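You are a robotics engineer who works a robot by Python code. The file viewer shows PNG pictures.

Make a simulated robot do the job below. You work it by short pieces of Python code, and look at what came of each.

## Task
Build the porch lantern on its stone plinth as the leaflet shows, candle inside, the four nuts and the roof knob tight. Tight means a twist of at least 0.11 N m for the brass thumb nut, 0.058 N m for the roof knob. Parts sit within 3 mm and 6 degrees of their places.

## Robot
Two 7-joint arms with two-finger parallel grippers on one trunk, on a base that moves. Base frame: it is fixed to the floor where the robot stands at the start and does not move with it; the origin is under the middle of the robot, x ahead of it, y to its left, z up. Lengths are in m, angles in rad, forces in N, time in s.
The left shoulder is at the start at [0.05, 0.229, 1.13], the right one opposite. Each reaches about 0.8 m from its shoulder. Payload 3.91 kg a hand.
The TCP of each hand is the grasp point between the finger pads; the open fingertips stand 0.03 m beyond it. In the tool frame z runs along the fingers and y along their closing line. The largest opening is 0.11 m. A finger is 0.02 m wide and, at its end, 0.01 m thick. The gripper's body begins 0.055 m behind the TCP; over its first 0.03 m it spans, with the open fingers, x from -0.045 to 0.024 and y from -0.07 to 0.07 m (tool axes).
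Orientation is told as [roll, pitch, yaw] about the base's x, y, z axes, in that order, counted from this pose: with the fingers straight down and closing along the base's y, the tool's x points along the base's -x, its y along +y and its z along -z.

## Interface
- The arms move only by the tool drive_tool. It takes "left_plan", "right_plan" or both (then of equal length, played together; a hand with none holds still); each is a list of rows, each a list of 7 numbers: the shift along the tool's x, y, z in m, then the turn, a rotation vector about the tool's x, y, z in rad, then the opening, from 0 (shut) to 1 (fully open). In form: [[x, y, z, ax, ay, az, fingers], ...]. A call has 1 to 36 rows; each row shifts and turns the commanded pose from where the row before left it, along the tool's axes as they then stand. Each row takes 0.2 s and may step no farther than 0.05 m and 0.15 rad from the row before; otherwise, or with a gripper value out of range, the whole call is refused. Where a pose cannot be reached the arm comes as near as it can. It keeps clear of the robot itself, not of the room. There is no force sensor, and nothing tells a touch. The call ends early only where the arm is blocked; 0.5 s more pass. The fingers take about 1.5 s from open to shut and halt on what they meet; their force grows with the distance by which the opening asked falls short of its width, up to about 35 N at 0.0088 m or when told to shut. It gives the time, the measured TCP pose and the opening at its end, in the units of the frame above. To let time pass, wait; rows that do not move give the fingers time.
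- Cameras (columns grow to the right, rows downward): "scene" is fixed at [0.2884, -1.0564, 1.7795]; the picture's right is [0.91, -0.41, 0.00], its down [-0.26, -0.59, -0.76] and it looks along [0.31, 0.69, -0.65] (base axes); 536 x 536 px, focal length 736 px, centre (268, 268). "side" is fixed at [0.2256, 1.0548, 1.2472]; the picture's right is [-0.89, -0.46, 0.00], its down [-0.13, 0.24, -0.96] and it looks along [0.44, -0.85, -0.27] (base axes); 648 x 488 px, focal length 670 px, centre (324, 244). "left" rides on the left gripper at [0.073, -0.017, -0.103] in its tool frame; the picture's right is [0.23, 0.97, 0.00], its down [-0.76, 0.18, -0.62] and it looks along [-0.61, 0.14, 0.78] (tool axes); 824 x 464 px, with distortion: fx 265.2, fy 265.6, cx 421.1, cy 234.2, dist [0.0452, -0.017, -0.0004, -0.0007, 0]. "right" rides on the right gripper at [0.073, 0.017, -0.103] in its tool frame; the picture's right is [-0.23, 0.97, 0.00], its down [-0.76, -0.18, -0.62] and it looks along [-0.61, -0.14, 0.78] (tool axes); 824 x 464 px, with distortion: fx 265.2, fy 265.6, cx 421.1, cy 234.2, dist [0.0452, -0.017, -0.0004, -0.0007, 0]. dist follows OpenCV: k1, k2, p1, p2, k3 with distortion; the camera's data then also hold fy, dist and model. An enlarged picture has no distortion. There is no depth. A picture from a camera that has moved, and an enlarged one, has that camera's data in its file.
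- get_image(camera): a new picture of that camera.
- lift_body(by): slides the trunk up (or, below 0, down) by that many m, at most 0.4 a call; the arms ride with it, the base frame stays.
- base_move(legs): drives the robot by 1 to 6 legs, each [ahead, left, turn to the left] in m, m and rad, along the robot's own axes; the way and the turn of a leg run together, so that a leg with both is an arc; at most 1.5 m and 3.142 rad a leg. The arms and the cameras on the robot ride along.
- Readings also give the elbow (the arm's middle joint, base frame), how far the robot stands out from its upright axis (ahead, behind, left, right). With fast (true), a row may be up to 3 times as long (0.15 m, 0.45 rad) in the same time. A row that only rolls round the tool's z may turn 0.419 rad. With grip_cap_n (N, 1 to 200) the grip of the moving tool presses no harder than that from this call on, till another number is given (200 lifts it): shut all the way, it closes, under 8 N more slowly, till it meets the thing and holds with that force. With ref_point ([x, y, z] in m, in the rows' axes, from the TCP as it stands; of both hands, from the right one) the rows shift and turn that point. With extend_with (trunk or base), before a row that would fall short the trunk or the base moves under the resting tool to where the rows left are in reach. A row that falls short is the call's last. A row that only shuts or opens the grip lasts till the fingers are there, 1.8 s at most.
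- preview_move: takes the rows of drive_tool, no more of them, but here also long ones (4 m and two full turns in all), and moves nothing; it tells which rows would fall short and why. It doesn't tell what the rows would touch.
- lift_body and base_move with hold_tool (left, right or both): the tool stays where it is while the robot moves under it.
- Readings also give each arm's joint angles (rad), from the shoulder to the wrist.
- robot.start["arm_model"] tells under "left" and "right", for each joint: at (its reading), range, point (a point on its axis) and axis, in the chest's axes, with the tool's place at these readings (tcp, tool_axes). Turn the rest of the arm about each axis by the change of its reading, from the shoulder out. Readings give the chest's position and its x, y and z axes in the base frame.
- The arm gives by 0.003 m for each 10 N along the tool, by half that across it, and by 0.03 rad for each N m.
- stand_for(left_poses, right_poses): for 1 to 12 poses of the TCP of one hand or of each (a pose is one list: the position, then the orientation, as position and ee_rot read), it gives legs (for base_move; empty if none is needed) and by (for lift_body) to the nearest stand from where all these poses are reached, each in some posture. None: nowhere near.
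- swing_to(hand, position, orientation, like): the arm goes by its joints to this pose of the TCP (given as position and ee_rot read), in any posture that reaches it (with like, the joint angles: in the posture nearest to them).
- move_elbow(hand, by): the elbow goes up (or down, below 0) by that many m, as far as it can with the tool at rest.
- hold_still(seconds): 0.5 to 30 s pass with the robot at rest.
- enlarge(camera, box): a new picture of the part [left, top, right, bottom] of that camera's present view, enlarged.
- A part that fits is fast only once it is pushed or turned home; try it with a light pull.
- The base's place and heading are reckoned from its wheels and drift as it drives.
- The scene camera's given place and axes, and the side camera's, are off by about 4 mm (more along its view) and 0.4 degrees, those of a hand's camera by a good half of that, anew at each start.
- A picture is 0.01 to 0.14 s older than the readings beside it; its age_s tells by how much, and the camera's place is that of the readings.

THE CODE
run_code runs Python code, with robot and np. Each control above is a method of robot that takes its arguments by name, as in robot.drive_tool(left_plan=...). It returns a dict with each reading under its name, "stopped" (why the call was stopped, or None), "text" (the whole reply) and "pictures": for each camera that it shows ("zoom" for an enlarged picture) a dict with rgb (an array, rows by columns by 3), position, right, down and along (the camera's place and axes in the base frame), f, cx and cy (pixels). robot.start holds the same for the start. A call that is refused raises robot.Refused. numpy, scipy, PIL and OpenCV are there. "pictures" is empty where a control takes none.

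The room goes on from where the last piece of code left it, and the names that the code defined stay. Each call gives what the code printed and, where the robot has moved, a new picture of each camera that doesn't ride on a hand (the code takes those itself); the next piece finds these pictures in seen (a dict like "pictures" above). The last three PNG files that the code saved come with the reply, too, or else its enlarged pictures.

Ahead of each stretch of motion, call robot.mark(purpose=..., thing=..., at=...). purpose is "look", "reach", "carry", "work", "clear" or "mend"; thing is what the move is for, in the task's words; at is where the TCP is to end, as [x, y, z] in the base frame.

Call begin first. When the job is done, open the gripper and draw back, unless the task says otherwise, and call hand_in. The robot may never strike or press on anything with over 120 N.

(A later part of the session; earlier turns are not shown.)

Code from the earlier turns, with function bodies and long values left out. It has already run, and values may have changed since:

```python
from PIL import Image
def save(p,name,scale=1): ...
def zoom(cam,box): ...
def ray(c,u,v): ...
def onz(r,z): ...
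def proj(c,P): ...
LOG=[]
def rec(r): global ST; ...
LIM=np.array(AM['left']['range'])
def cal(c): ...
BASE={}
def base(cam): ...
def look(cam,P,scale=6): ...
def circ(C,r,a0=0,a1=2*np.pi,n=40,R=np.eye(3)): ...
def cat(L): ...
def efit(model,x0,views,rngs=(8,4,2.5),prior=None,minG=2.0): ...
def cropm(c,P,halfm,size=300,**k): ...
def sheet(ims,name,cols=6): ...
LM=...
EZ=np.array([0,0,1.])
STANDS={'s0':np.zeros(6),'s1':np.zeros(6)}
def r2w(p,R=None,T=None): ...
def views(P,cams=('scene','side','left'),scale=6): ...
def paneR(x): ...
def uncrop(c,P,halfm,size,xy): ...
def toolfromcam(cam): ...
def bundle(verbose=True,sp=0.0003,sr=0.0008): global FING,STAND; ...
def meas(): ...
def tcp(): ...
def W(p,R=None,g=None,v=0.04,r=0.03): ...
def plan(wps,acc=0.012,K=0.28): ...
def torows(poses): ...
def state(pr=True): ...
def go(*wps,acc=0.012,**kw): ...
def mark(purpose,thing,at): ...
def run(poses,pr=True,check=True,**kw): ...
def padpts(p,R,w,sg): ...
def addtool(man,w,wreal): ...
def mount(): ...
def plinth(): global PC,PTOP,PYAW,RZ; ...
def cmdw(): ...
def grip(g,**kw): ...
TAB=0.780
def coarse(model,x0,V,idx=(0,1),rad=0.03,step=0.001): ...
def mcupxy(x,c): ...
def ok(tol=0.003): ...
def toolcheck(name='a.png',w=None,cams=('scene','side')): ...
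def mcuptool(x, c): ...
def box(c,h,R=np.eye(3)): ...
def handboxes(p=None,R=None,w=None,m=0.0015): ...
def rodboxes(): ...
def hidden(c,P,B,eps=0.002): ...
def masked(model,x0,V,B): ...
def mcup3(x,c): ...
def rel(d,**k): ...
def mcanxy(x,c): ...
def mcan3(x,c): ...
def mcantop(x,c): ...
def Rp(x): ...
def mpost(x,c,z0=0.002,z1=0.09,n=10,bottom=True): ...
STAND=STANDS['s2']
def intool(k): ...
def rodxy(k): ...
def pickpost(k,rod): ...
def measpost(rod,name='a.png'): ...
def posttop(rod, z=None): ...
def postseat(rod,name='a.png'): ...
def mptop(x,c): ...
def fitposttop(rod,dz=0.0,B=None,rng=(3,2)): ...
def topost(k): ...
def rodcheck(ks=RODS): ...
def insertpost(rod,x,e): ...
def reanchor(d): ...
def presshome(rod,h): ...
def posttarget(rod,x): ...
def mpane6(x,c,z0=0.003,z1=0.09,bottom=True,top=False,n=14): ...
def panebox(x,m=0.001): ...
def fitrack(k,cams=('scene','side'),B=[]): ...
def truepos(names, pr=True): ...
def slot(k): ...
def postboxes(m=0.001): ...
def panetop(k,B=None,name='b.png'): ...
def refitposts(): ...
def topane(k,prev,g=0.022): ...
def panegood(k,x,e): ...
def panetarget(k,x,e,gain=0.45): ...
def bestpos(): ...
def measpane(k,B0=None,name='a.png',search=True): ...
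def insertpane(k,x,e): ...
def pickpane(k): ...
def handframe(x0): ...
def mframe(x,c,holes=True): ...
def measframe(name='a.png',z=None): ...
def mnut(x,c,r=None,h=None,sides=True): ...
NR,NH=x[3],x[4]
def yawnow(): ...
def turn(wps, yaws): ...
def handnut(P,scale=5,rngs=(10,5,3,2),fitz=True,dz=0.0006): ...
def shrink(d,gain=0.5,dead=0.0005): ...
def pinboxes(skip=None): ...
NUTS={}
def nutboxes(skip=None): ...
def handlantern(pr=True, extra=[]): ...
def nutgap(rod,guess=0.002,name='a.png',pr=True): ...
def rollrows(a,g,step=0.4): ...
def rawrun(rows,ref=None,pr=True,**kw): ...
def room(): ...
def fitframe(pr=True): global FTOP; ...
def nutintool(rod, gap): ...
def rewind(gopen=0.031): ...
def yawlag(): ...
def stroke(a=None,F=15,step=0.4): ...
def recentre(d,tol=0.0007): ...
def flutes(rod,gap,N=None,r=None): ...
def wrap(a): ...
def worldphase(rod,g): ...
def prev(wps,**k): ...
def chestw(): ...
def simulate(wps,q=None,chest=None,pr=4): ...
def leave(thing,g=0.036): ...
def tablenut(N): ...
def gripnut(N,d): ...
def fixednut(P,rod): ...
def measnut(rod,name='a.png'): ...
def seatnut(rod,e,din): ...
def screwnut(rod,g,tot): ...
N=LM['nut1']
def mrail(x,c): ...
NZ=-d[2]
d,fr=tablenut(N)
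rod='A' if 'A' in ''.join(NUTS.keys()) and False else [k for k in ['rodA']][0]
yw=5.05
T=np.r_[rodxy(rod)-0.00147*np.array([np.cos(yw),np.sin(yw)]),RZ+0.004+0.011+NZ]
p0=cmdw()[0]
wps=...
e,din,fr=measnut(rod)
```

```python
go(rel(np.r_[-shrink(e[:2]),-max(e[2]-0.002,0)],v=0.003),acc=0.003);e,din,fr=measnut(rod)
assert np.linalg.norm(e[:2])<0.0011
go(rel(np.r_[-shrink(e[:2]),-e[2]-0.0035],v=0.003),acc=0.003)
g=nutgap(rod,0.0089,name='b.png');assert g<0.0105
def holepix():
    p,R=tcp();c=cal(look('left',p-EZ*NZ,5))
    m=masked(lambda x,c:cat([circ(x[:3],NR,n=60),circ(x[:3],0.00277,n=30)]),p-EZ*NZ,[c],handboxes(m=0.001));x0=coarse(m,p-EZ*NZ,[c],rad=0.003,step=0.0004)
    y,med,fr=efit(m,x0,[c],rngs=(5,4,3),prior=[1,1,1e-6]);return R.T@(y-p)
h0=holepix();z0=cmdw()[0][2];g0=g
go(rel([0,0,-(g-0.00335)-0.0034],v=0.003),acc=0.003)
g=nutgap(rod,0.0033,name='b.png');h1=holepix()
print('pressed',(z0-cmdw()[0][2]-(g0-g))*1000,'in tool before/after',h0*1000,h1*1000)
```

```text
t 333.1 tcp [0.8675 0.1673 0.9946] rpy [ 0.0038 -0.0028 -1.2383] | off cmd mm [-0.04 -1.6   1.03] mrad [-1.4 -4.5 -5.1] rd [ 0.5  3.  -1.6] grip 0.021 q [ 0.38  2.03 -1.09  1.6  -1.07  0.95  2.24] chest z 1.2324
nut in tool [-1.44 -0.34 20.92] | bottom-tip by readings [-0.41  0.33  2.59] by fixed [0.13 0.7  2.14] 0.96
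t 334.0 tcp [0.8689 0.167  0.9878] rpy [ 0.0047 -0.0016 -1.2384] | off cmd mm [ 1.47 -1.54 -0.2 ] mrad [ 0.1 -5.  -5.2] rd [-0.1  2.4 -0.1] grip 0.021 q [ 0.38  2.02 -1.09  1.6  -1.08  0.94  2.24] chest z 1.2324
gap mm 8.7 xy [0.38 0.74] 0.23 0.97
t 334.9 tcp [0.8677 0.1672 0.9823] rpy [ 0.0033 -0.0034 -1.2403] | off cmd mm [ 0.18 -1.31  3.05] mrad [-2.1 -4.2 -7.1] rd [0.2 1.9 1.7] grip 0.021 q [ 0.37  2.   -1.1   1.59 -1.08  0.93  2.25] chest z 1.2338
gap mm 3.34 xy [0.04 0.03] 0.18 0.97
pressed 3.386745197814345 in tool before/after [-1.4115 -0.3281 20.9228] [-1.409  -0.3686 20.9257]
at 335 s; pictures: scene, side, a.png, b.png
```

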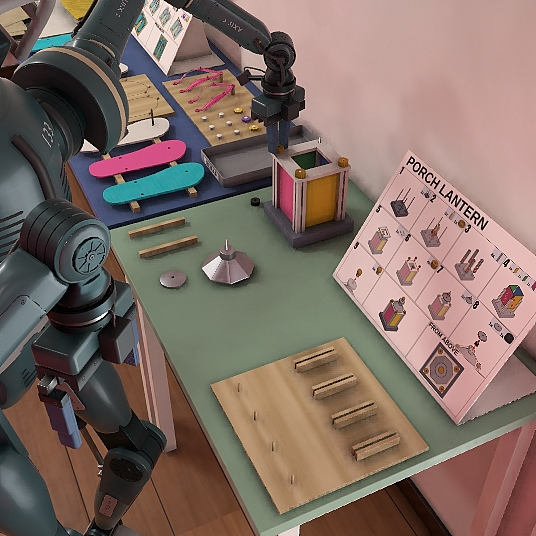

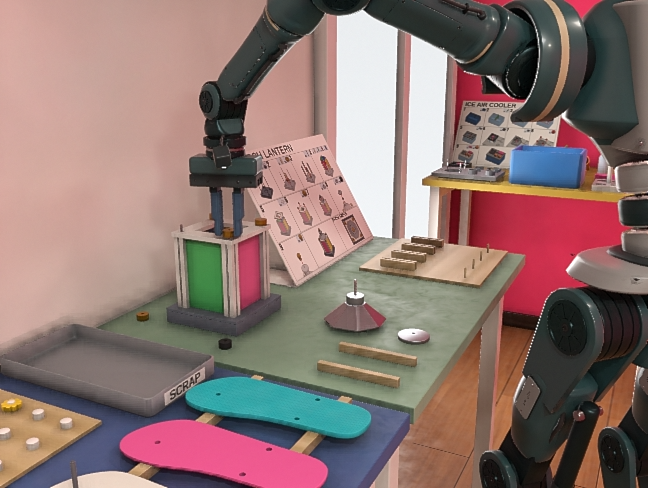

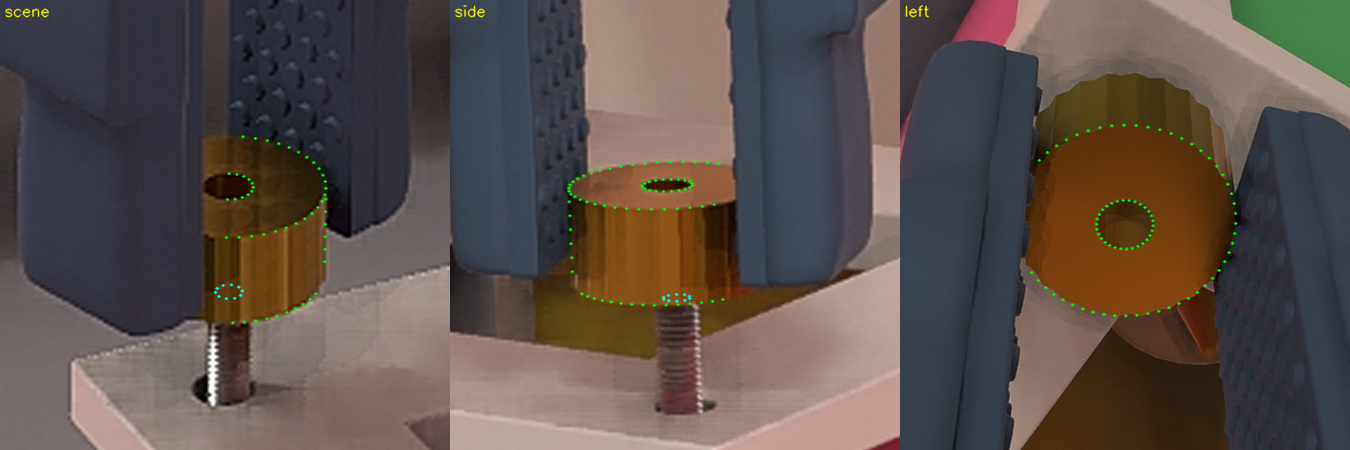

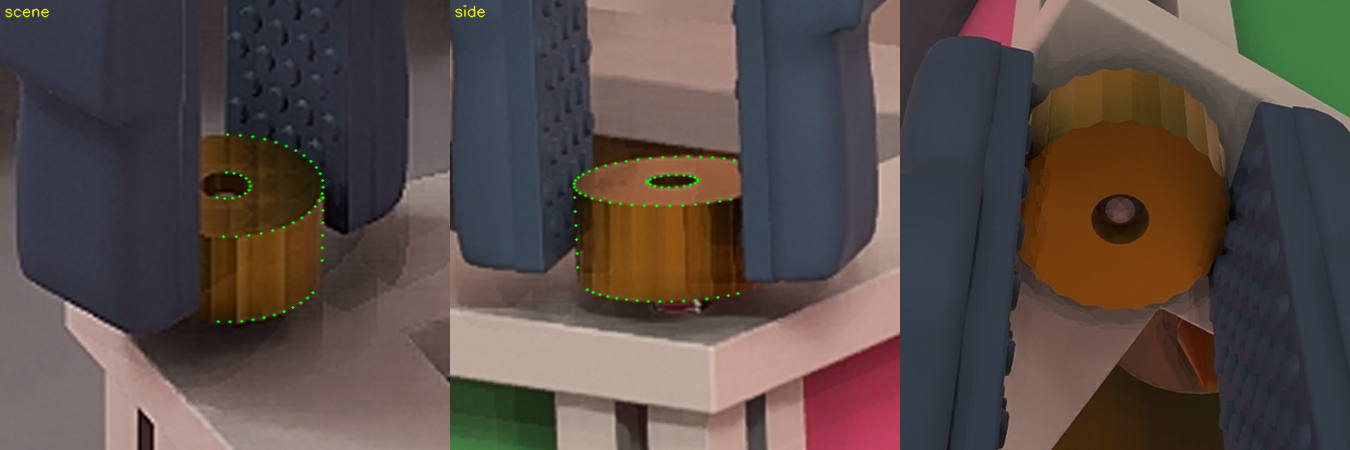

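```python
NUTS[rod]=1;mark('work','brass thumb nut',cmdw()[0]);a=room()[0]
rows=rollrows(a,0.0)
for r_ in rows: r_[2]=-0.0008/len(rows)
rawrun(rows,ref=[din[0]*0.9,0,0.025]);g1=nutgap(rod,g-0.0007);assert g-g1>0.0003
g,t=screwnut(rod,g1,a)
```

```text
t 338.2 tcp [0.868  0.1665 0.9817] rpy [-0.0004 -0.003  -0.1075] | off cmd mm [ 1.38 -0.93  1.68] mrad [ -0.7  -3.  -11.5] rd [-0.3 -0.1  0.1] grip 0.021 q [ 0.85  1.94 -1.34  1.6  -1.32  1.12 -2.81] chest z 1.2338
gap mm 2.71 xy [0.09 0.28] 0.31 0.95
t 342.2 tcp [0.8678 0.1675 0.9812] rpy [ 0.001   0.0031 -0.6705] | off cmd mm [1.15 0.07 1.14] mrad [ 2.7  1.8 -4.3] rd [-0.2  0.2 -0. ] grip 0.031 q [ 0.26  2.03 -1.05  1.6  -1.01  0.89  2.79] chest z 1.232
gap mm 2.7 xy [0.07 0.08] 0.2 0.97
nut from tool [  1.14  -0.32 -20.17] tips over frame 3.8
t 342.4 tcp [0.8678 0.1678 0.9813] rpy [ 0.0011  0.003  -0.6726] | off cmd mm [0.55 0.51 1.25] mrad [ 2.7  1.7 -6.4] rd [-0.1  0.1 -0. ] grip 0.031 q [ 0.26  2.03 -1.05  1.6  -1.01  0.89  2.79] chest z 1.232
t 346.9 tcp [0.8691 0.1662 0.9805] rpy [-0.0055 -0.0053 -0.0842] | off cmd mm [ 1.85 -1.06  0.46] mrad [ -5.9  -4.9 -15.2] rd [ 0.4  1.  -0.4] grip 0.0201 q [ 0.86  1.93 -1.35  1.6  -1.32  1.12 -2.79] chest z 1.2319
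gap mm 1.95 xy [0.14 0.26] 0.27 0.93
total 10.832 lag [-15.2 -14.7]
t 350.9 tcp [0.868  0.1668 0.9816] rpy [ 0.0015 -0.001  -0.6641] | off cmd mm [ 0.74 -0.42  1.55] mrad [ 0.6 -1.7 -4.9] rd [ 0.1  1.4 -0.7] grip 0.0308 q [ 0.3   2.02 -1.06  1.6  -1.04  0.9   2.8 ] chest z 1.2329
gap mm 1.93 xy [0.07 0.04] 0.21 0.93
nut from tool [ -0.15  -0.83 -20.97] tips over frame 3.8
t 351.3 tcp [0.8681 0.1654 0.9815] rpy [ 0.0004 -0.0009 -0.6625] | off cmd mm [ 0.95 -1.38  1.53] mrad [-0.3 -1.  -3.3] rd [ 0.4  1.  -0. ] grip 0.0308 q [ 0.3   2.02 -1.06  1.6  -1.04  0.9   2.81] chest z 1.2329
t 355.8 tcp [0.8684 0.166  0.9804] rpy [-0.0017  0.0006 -0.0929] | off cmd mm [ 1.23 -0.85  0.38] mrad [-1.7  0.8 -6.9] rd [ 1.1 -0.   0.2] grip 0.0201 q [ 0.88  1.92 -1.36  1.59 -1.33  1.13 -2.8 ] chest z 1.236
gap mm 1.25 xy [ 0.02 -0.02] 0.3 0.91
total 16.542 lag [-6.9 -6.7]
t 359.8 tcp [0.8697 0.1678 0.9808] rpy [ 0.0001  0.0055 -0.6744] | off cmd mm [2.51 0.92 0.75] mrad [ 3.5  4.2 -3.2] rd [-1.  -0.7  1.1] grip 0.031 q [ 0.29  2.02 -1.06  1.59 -1.03  0.91  2.79] chest z 1.2339
gap mm 1.26 xy [0.07 0.04] 0.19 0.97
nut from tool [ -0.74  -0.46 -21.69] tips over frame 3.8
t 360.0 tcp [0.8701 0.1663 0.9816] rpy [-0.0002  0.0053 -0.6787] | off cmd mm [ 3.29 -0.29  1.55] mrad [ 3.2  4.3 -7.5] rd [-1.7  0.7  0.2] grip 0.031 q [ 0.29  2.02 -1.06  1.59 -1.03  0.91  2.79] chest z 1.2339
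t 364.5 tcp [0.8688 0.1663 0.9805] rpy [-0.0021  0.0002 -0.0926] | off cmd mm [ 1.95 -0.35  0.51] mrad [ -2.    0.4 -13.6] rd [-0.6  1.1 -0.5] grip 0.0203 q [ 0.85  1.93 -1.34  1.6  -1.32  1.13 -2.8 ] chest z 1.2319
gap mm 0.61 xy [-0.08 -0.04] 0.32 0.91
total 22.233 lag [-13.6 -13.7]
t 368.6 tcp [0.8692 0.1655 0.9809] rpy [ 0.0046 -0.001  -0.6689] | off cmd mm [ 2.39 -1.09  0.9 ] mrad [ 3.  -3.6 -4.8] rd [-1.1  2.5  0. ] grip 0.0308 q [ 0.3   2.02 -1.06  1.6  -1.04  0.9   2.81] chest z 1.2327
gap mm 0.56 xy [0.05 0.04] 0.13 0.95
nut from tool [  0.18  -0.14 -22.2 ] tips over frame 3.7
t 373.7 tcp [0.8691 0.1667 0.9806] rpy [-0.0056  0.0011  0.2072] | off cmd mm [2.31 0.11 0.59] mrad [-5.7 -0.1  0.2] rd [-1.4  0.8 -0.1] grip 0.0201 q [ 0.84  1.94 -1.33  1.59 -1.31  1.12 -2.51] chest z 1.2297
gap mm 0.13 xy [0.05 0.1 ] 0.19 0.93
last 5.411954288854747 lag [ 0.2 -1.7]
t 374.6 tcp [0.8691 0.1675 0.9819] rpy [-0.0005  0.0027  0.093 ] | off cmd mm [2.23 0.92 1.85] mrad [-0.7  2.6 -4.1] rd [-1.3 -0.1 -1.3] grip 0.0204 q [ 0.84  1.93 -1.33  1.59 -1.31  1.13 -2.62] chest z 1.2297
lag [-4.1 -4.7] nut turned 0.016
at 375 s; pictures: scene, side, b.png, a.png
```

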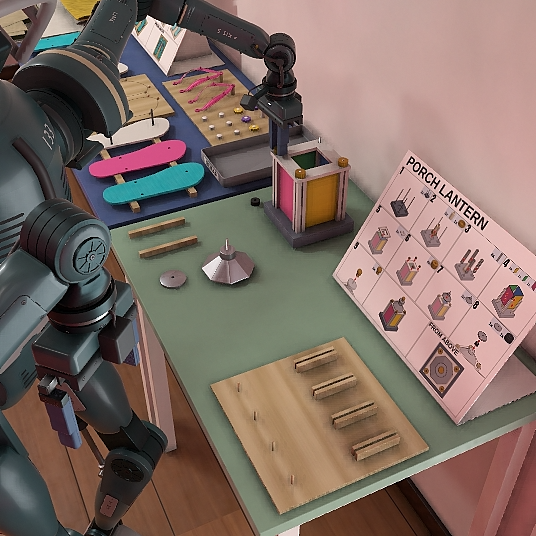

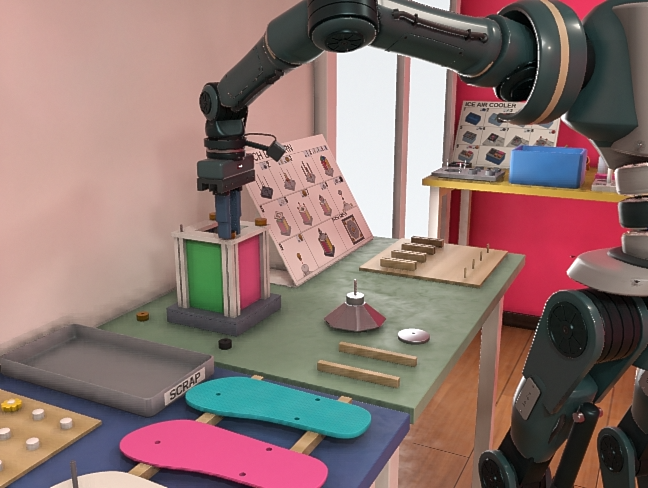

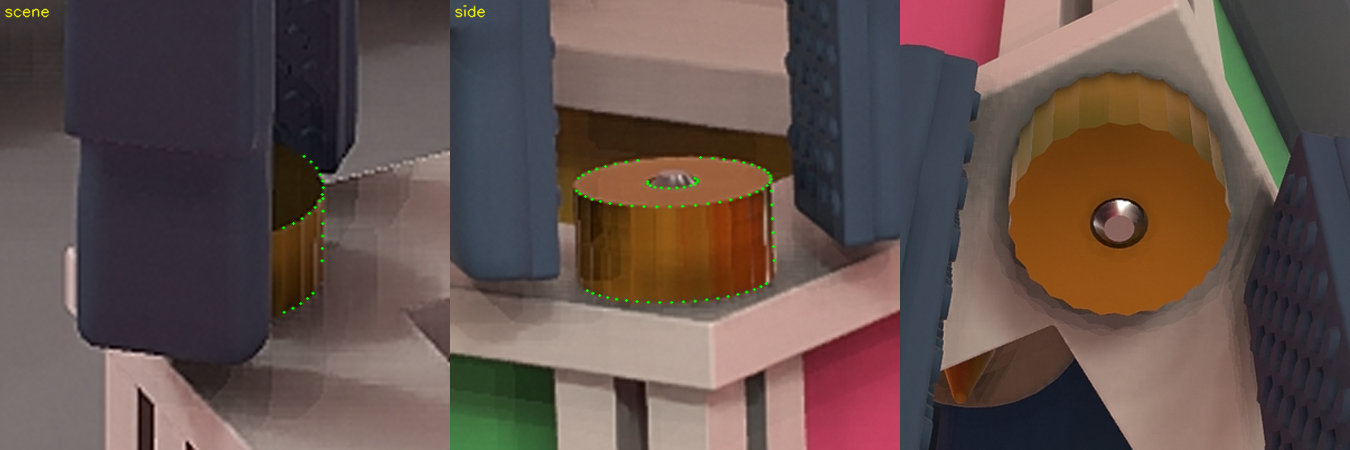

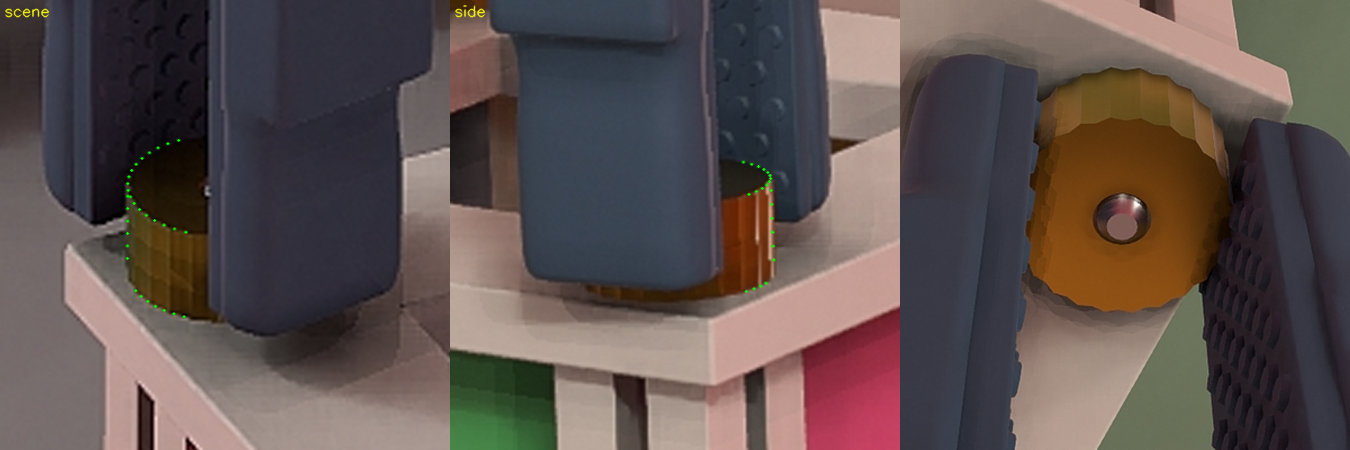

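```python
leave('brass thumb nut')
for k,v in ST.items():
    if k!='text': print(k,v)
print(ST['text'][:2500])
print('chest',chestw(),STAND,STANDS)
print(LIM)
```

```text
t 375.2 tcp [0.8682 0.1671 0.9802] rpy [0.0016 0.0037 0.0919] | off cmd mm [1.41 0.46 0.21] mrad [ 1.2  3.8 -5.1] rd [-0.5  0.8  0.4] grip 0.0356 q [ 0.84  1.93 -1.33  1.59 -1.31  1.13 -2.62] chest z 1.2297
stopped None
clock 375.2
left_position [0.8563 0.1869 0.9806]
left_ee_rot [0.    0.001 0.121]
left_grip_width 0.0356
left_joint angles [ 0.84   1.934 -1.326  1.593 -1.314  1.127 -2.618]
left_elbow [0.5973 0.2762 1.2948]
right_position [ 0.3454 -0.5161  1.1875]
right_ee_rot [ 0.002 -0.001 -0.773]
right_grip_width 0.1102
right_joint angles [ 1.59   0.932 -1.065  2.103 -1.276  2.009 -1.902]
right_elbow [ 0.0949 -0.6194  1.244 ]
left joints allow a turn about the tool's z of [ 0.349 -6.283]
trunk travel left (down, up) [-0.453  0.05 ]
robot x, y, heading [ 0.2454 -0.1135 -0.768 ]
stands out [0.399 0.295 0.695 0.536]
chest position [ 0.2448 -0.1123  1.2297]
chest axes [[ 0.7172 -0.6969  0.    ]
 [ 0.6969  0.7172  0.0001]
 [ 0.     -0.0001  1.    ]]
clock: 375.2
left_position: [0.8563, 0.1869, 0.9806]
left_ee_rot: [0.0, 0.001, 0.121]
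left_grip_width: 0.0356
left_joint angles: [0.84, 1.934, -1.326, 1.593, -1.314, 1.127, -2.618]
left_elbow: [0.5973, 0.2762, 1.2948]
right_position: [0.3454, -0.5161, 1.1875]
right_ee_rot: [0.002, -0.001, -0.773]
right_grip_width: 0.1102
right_joint angles: [1.59, 0.932, -1.065, 2.103, -1.276, 2.009, -1.902]
right_elbow: [0.0949, -0.6194, 1.244]
left joints allow a turn about the tool's z of: [0.349, -6.283]
trunk travel left (down, up): [-0.453, 0.05]
robot x, y, heading: [0.2454, -0.1135, -0.768]
stands out: [0.399, 0.295, 0.695, 0.536]
chest position: [0.2448, -0.1123, 1.2297]
chest axes: [[0.7172, -0.6969, 0.0], [0.6969, 0.7172, 0.0001], [0.0, -0.0001, 1.0]]
chest (array([ 0.2477, -0.113 ,  1.2298]), array([[ 0.6962,  0.7179,  0.0001],
       [-0.7179,  0.6962,  0.    ],
       [ 0.    , -0.    ,  1.    ]])) [ 0.0059 -0.0173  0.     -0.0001  0.0001 -0.0297] {'s0': array([ 0.,  0., -0., -0., -0., -0.]), 's1': array([ 0.0045, -0.0156,  0.    ,  0.0001,  0.0001, -0.028 ]), 's2': array([ 0.0059, -0.0173,  0.    , -0.0001,  0.0001, -0.0297])}
[[-1.1519  2.9671]
 [-0.4014  2.5656]
 [-2.5656  2.5656]
 [ 0.0349  2.5133]
 [-2.8623  2.8623]
 [-2.0071  2.0071]
 [-3.002   3.002 ]]
at 375 s; pictures: scene, side
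```

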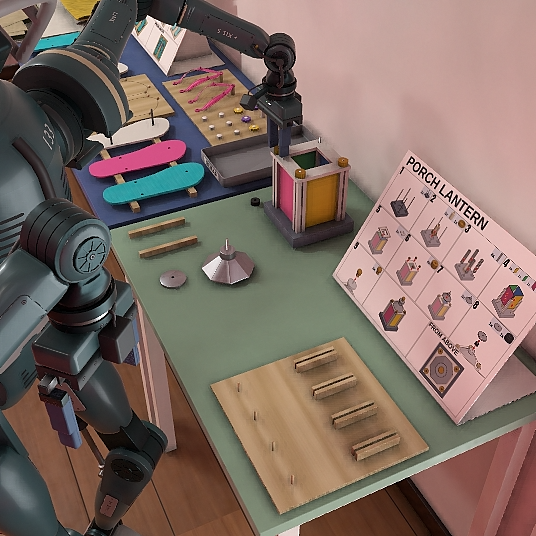

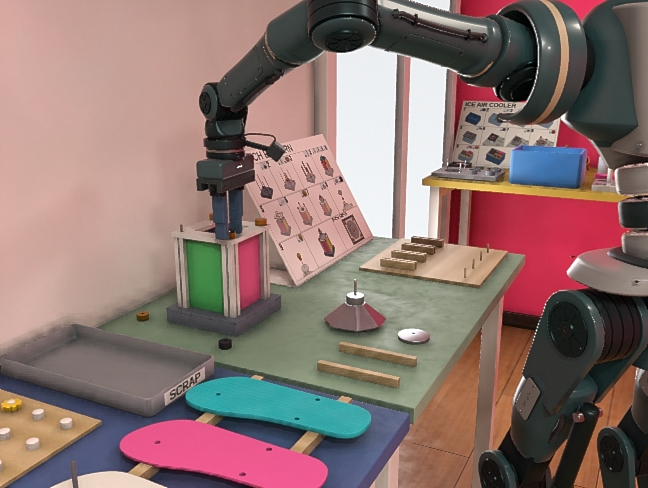

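```python
for i,l in enumerate(LOG):
    if l['stopped']: print(i,l['stopped'],l['robot x, y, heading'],l['stands out'],l['chest position'])
print([ (l['robot x, y, heading'].tolist(),l['stands out'].tolist(),l['chest position'][2]) for l in LOG[:8]])
save(zoom('side',[380,130,648,488]),'a.png');save(zoom('scene',[0,230,306,536]),'b.png')
K=np.array([1.044,0.004,0.80])
ims=[]
for P in(K,LM['nut4'],np.array([0.693,0.038,0.82])):
    for cam in('scene','side','right','left'):
        try: z=look(cam,P,4)
        except Exception as e: z=None
        if z is not None: ims.append(cropm(cal(z),P,0.07,330,label=cam))
sheet(ims,'c.png',4)
```

```text
2 stopped in leg 1: the robot was blocked (the scanner: something stands in the base's way); the commanded pose is now the measured one [ 0.2454 -0.1135 -0.768 ] [0.43  0.295 0.492 0.536] [ 0.244  -0.1116  1.2289]
[([-0.0032, -0.0003, -0.004], [0.43, 0.295, 0.492, 0.536], np.float64(1.2299)), ([0.1836, -0.0757, -0.774], [0.429, 0.295, 0.491, 0.536], np.float64(1.2299)), ([0.2454, -0.1135, -0.768], [0.43, 0.295, 0.492, 0.536], np.float64(1.2289)), ([0.2454, -0.1135, -0.768], [0.461, 0.295, 0.576, 0.536], np.float64(1.2291)), ([0.2453, -0.1134, -0.768], [0.462, 0.295, 0.567, 0.537], np.float64(1.23)), ([0.2454, -0.1135, -0.768], [0.464, 0.295, 0.566, 0.538], np.float64(1.2297)), ([0.2454, -0.1135, -0.768], [0.399, 0.295, 0.698, 0.536], np.float64(1.2285)), ([0.2454, -0.1135, -0.768], [0.491, 0.295, 0.555, 0.537], np.float64(1.2316))]
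at 375 s; pictures: a.png, b.png, c.png
```

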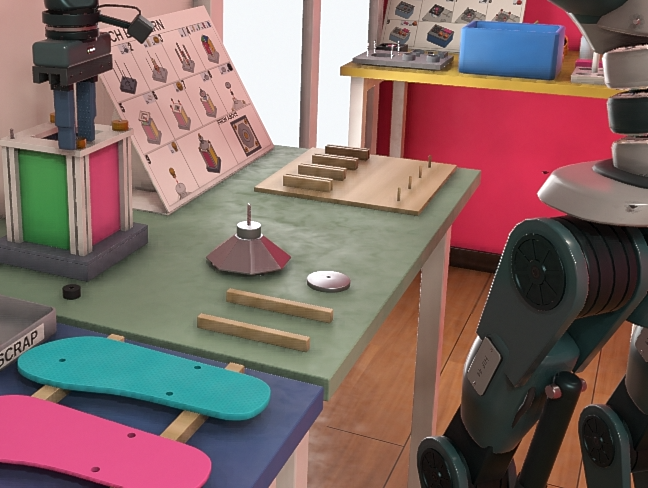

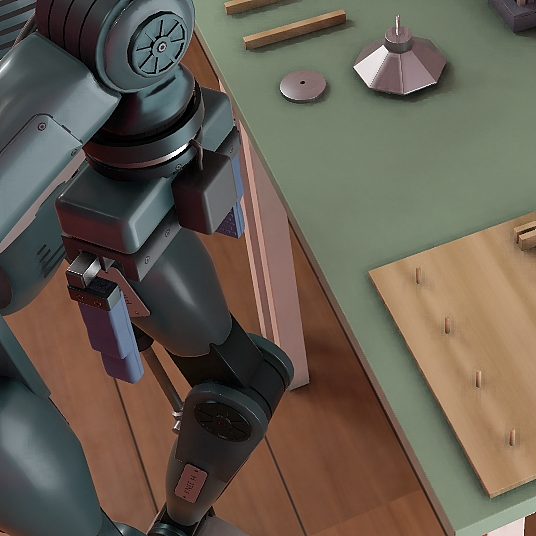

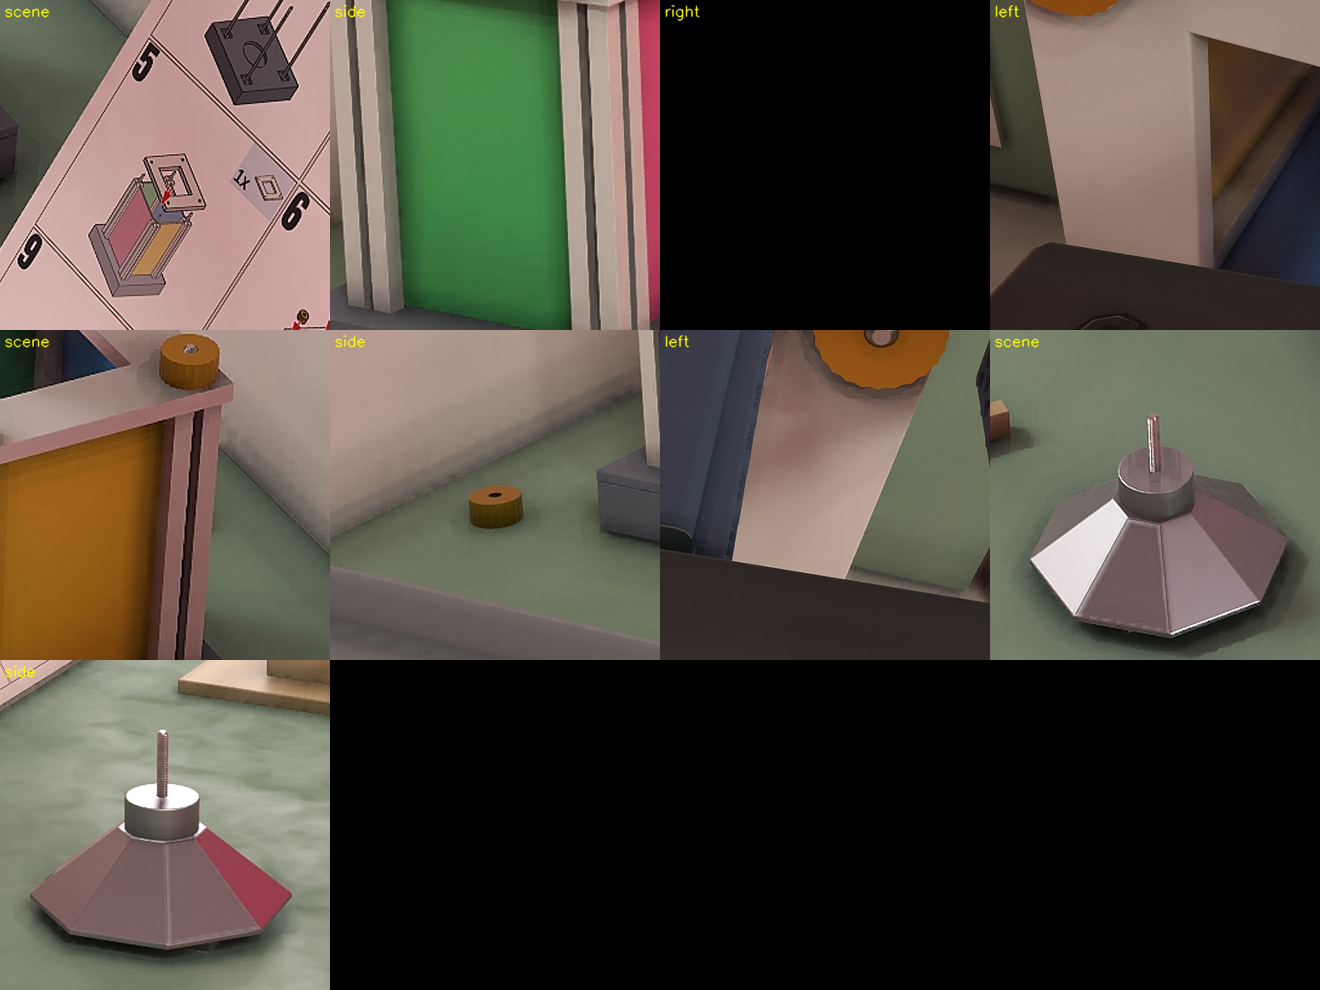

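```python
cs=cal(base('side'));cc=cal(base('scene'));ch,Rch=chestw()
import cv2
def annotate(c,pts,name,scale=2):
    im=cv2.resize(c['rgb'].astype(np.uint8),None,fx=scale,fy=scale,interpolation=cv2.INTER_CUBIC).copy()
    for P,col in pts:
        for u,v in proj(c,np.atleast_2d(P)): cv2.circle(im,(int(u*scale),int(v*scale)),2,col,-1)
    Image.fromarray(im).save(name)
pts=[]
for lat,col in[(0.15,(255,0,0)),(0.2,(0,255,0)),(0.25,(0,255,255))]:
    pts.append((np.array([[*(ch+Rch@[a,lat,0])[:2],z] for a in(0,) for z in np.arange(0.3,1.05,0.05)]),col))
annotate(cs,pts,'a.png');save(base('right'),'b.png');save(base('left'),'c.png')
```

```text
at 375 s; pictures: a.png, b.png, c.png
```

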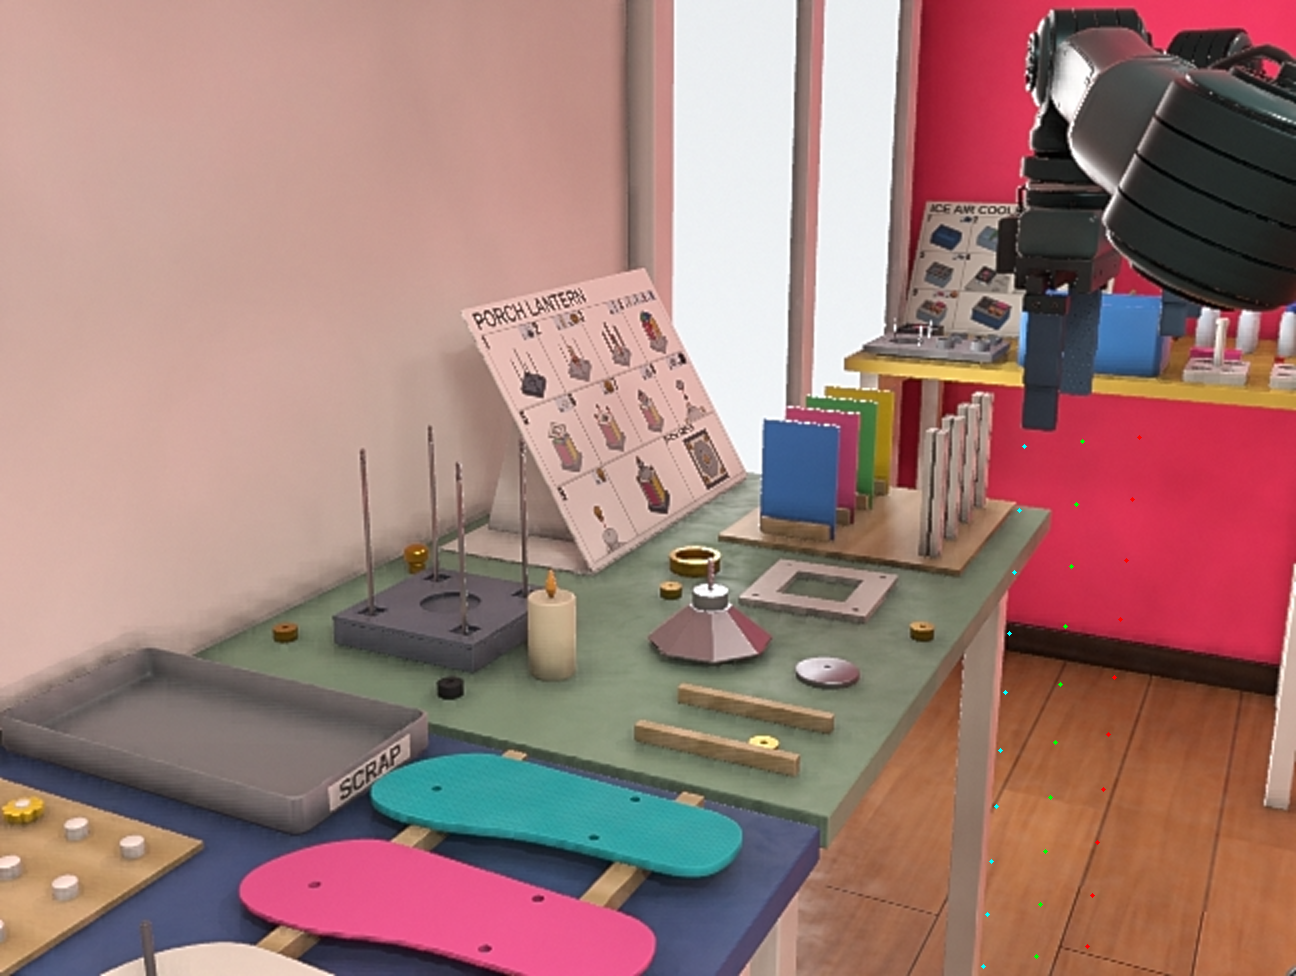

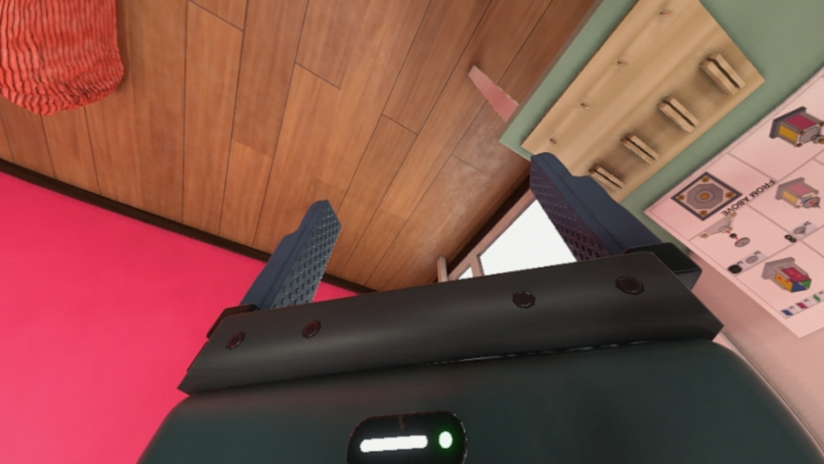

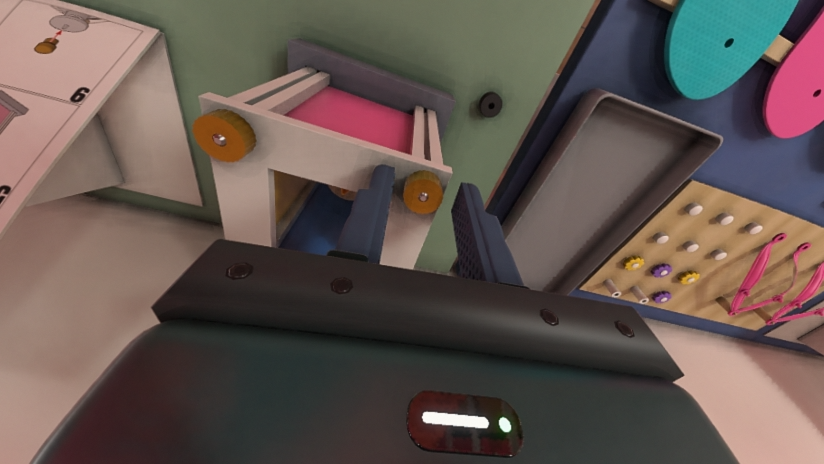

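```python
cr=cal(base('right'))
for uv in[(120,70),(100,100),(50,112),(5,95),(115,10)]:
    print('right',uv,[onz(ray(cr,*uv),z).round(2) for z in(0,0.3)])
ks=sorted(k[1] for k in BASE if k[0]=='left');
ll=[i for i,l in enumerate(LOG) if abs(l['clock']-322.1)<0.3];print(ll)
b=dict(BASE[('left',ll[0]+1)]);b['name']='left';cl=cal(b)
for uv in[(660,265),(720,200),(820,110),(740,320),(820,350),(640,275),(700,385)]:
    print('left',uv,[onz(ray(cl,*uv),z).round(2) for z in(0,0.3)])
cs=cal(dict(seen['side'],name='side')) if 'side' in seen else cs
# table edges from the start pictures
cs0=cal(base('side'))
for uv in[(100,326),(140,307),(180,288),(215,271),(412,415),(524,255),(470,335)]: print('table',uv,onz(ray(cs0,*uv),TAB).round(3))
ph=[]
for f_ in(0,0.03,0.06,0.1):
    o,d_=ray(cs0,567,330);n_=Rch[:,0];t_=((ch+n_*f_-o)@n_)/(d_@n_);P=o+d_*t_;print('hip',f_,(Rch.T@(P-ch))[:2].round(3),P.round(3))
for f_ in(0.1,0.15,0.2,0.25):
    o,d_=ray(cs0,496,471);n_=Rch[:,0];t_=((ch+n_*f_-o)@n_)/(d_@n_);P=o+d_*t_;print('knee',f_,(Rch.T@(P-ch))[:2].round(3),P.round(3))
```

```text
right (120, 70) [array([-0.67, -1.23,  0.  ]), array([-0.45, -1.05,  0.3 ])]
right (100, 100) [array([-0.76, -1.42,  0.  ]), array([-0.51, -1.19,  0.3 ])]
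right (50, 112) [array([-0.96, -1.59,  0.  ]), array([-0.67, -1.33,  0.3 ])]
right (5, 95) [array([-1.15, -1.61,  0.  ]), array([-0.81, -1.34,  0.3 ])]
right (115, 10) [array([-0.68, -1.01,  0.  ]), array([-0.45, -0.88,  0.3 ])]
[133]
left (660, 265) [array([-0.76,  0.77,  0.  ]), array([-0.33,  0.57,  0.3 ])]
left (720, 200) [array([-0.7 ,  0.41,  0.  ]), array([-0.29,  0.32,  0.3 ])]
left (820, 110) [array([-0.73,  0.05,  0.  ]), array([-0.31,  0.08,  0.3 ])]
left (740, 320) [array([-1.56,  1.03,  0.  ]), array([-0.87,  0.75,  0.3 ])]
left (820, 350) [array([-2.48,  1.18, -0.  ]), array([-1.49,  0.85,  0.3 ])]
left (640, 275) [array([-0.72,  0.85,  0.  ]), array([-0.3 ,  0.62,  0.3 ])]
left (700, 385) [array([-2.08,  1.79,  0.  ]), array([-1.22,  1.26,  0.3 ])]
table (100, 326) [1.089 0.26  0.78 ]
table (140, 307) [1.091 0.156 0.78 ]
table (180, 288) [1.093 0.036 0.78 ]
table (215, 271) [ 1.097 -0.089  0.78 ]
table (412, 415) [0.491 0.292 0.78 ]
table (524, 255) [ 0.515 -0.531  0.78 ]
table (470, 335) [ 0.497 -0.004  0.78 ]
hip 0 [-0.     0.133] [ 0.343 -0.02   0.813]
hip 0.03 [0.03 0.11] [ 0.348 -0.058  0.798]
hip 0.06 [0.06  0.087] [ 0.352 -0.096  0.783]
hip 0.1 [0.1   0.056] [ 0.357 -0.146  0.763]
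knee 0.1 [0.1   0.179] [ 0.446 -0.06   0.494]
knee 0.15 [0.15  0.147] [ 0.458 -0.118  0.455]
knee 0.2 [0.2   0.115] [ 0.469 -0.177  0.416]
knee 0.25 [0.25  0.083] [ 0.481 -0.235  0.376]
at 375 s; pictures: none, as the robot has not moved
```

```python
p,R=tcp();Pm=p+EZ*0.09
V=views(Pm,('scene','side'),3)
def wire(c,B):
    o=[]
    for ctr,h,Rb in B:
        for ax in range(3):
            for s1 in(-1,1):
                for s2 in(-1,1):
                    t=np.zeros((14,3));t[:,ax]=np.linspace(-1,1,14);t[:,(ax+1)%3]=s1;t[:,(ax+2)%3]=s2;o.append(ctr+(t*h)@Rb.T)
    return np.vstack(o)
pc,Rc=bestpos(),cmdw()[1]
sheet([cropm(c,Pm,0.14,680,pts=wire(c,handboxes(pc,Rc,m=0)[-2:])) for c in V],'a.png')
z=look('scene',r2w(ST['right_position'])+EZ*0.08,2.5);save(z,'b.png',1.5)
z=look('side',np.array([1.09,0.2,0.78]),4);save(z,'c.png',1.6);zs=z
```

```text
at 375 s; pictures: a.png, b.png, c.png
```

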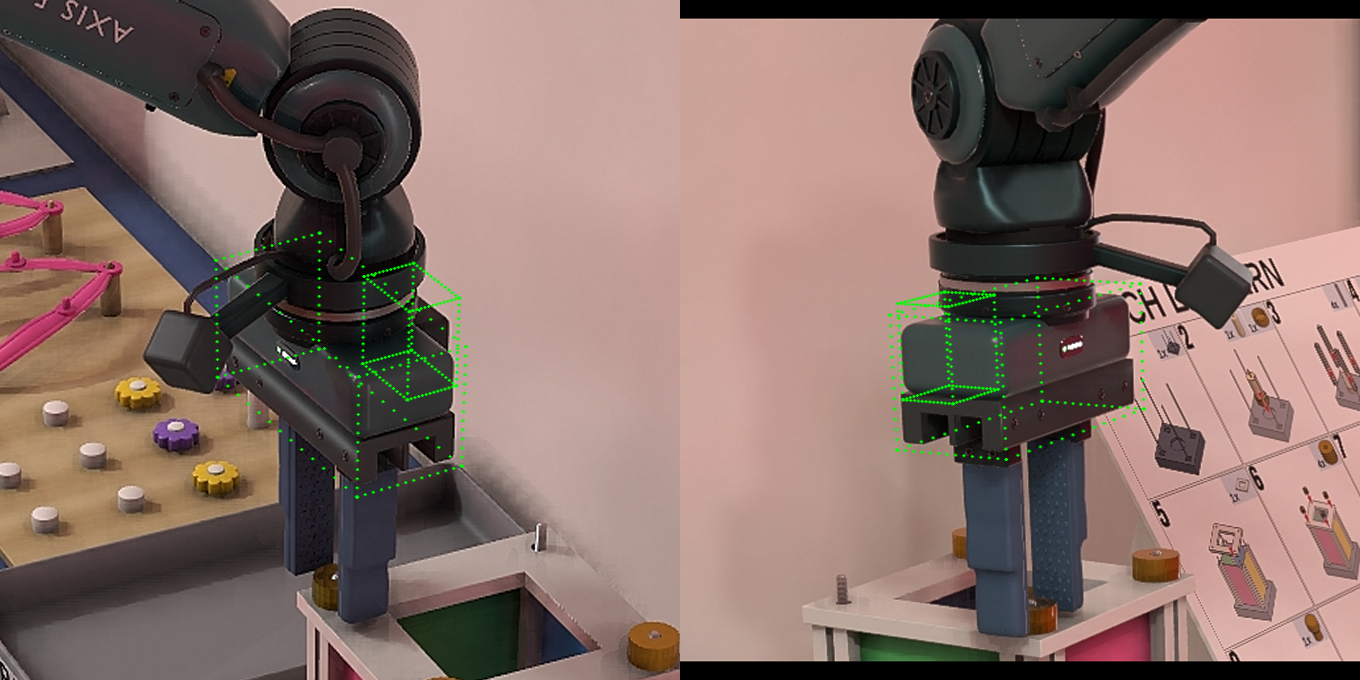

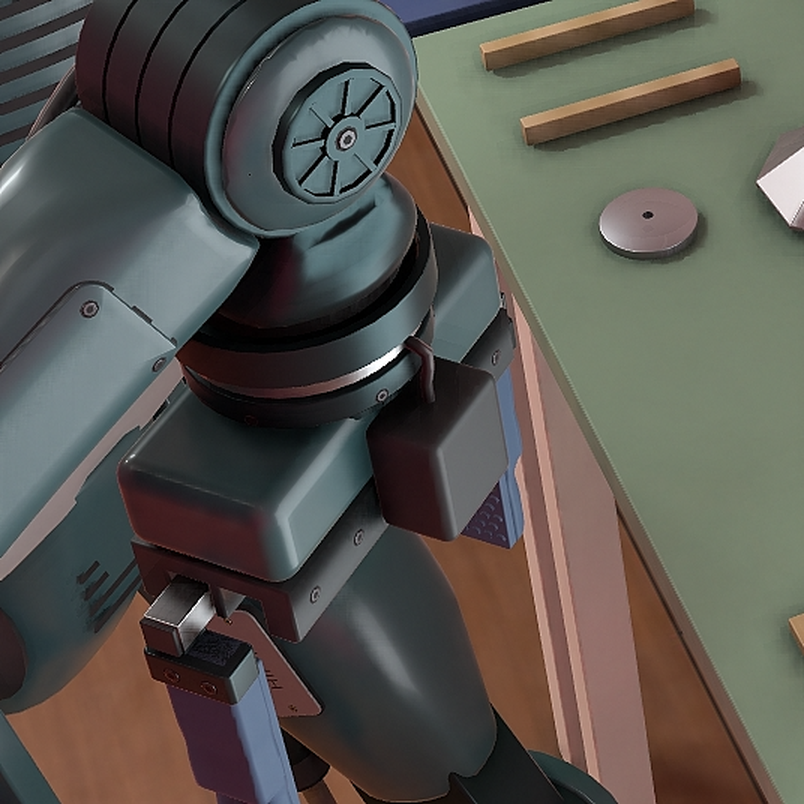

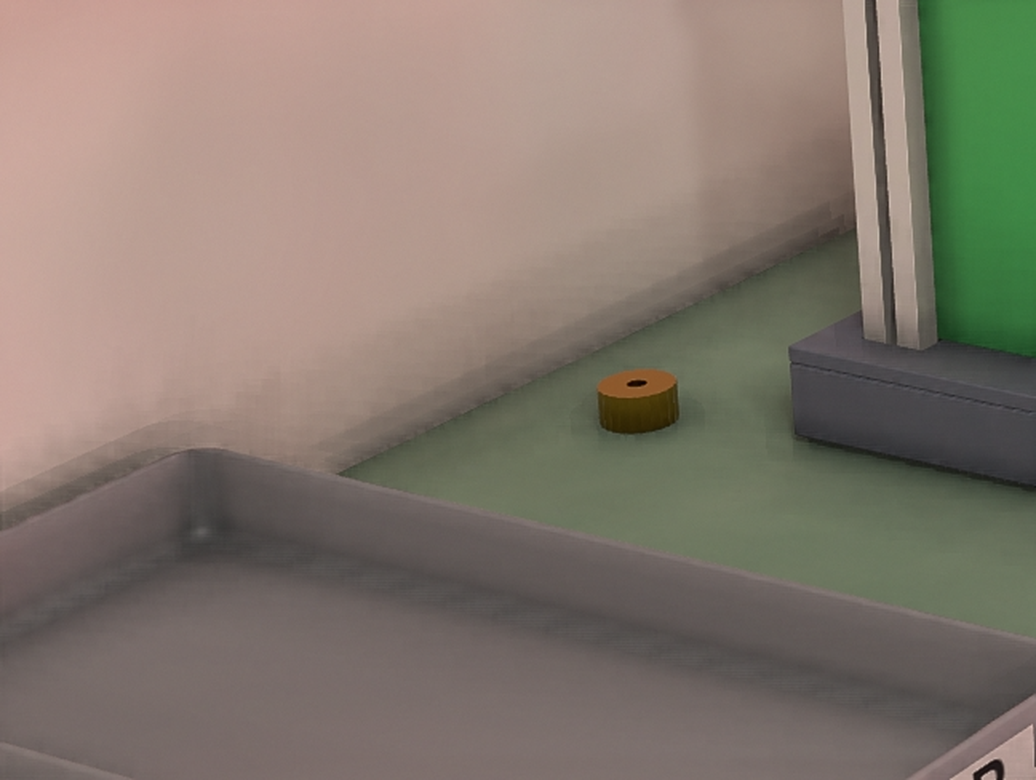

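```python
c=cal(zs)
for uv in[(340,472),(600,350),(850,232)]: print(onz(ray(c,uv[0]/1.6,uv[1]/1.6),TAB).round(4))
zr=zoom('right',[380,130,640,300]);zr['name']='right';save(zr,'a.png',1.5)
zr2=zoom('right',[600,130,824,340]);zr2['name']='right';save(zr2,'b.png',1.5)
zl=zoom('left',[0,100,330,330]);zl['name']='left';save(zl,'c.png',1.5)
```

```text
[1.0903 0.2682 0.78  ]
[1.0915 0.1649 0.78  ]
[1.0932 0.0493 0.78  ]
at 375 s; pictures: a.png, b.png, c.png
```

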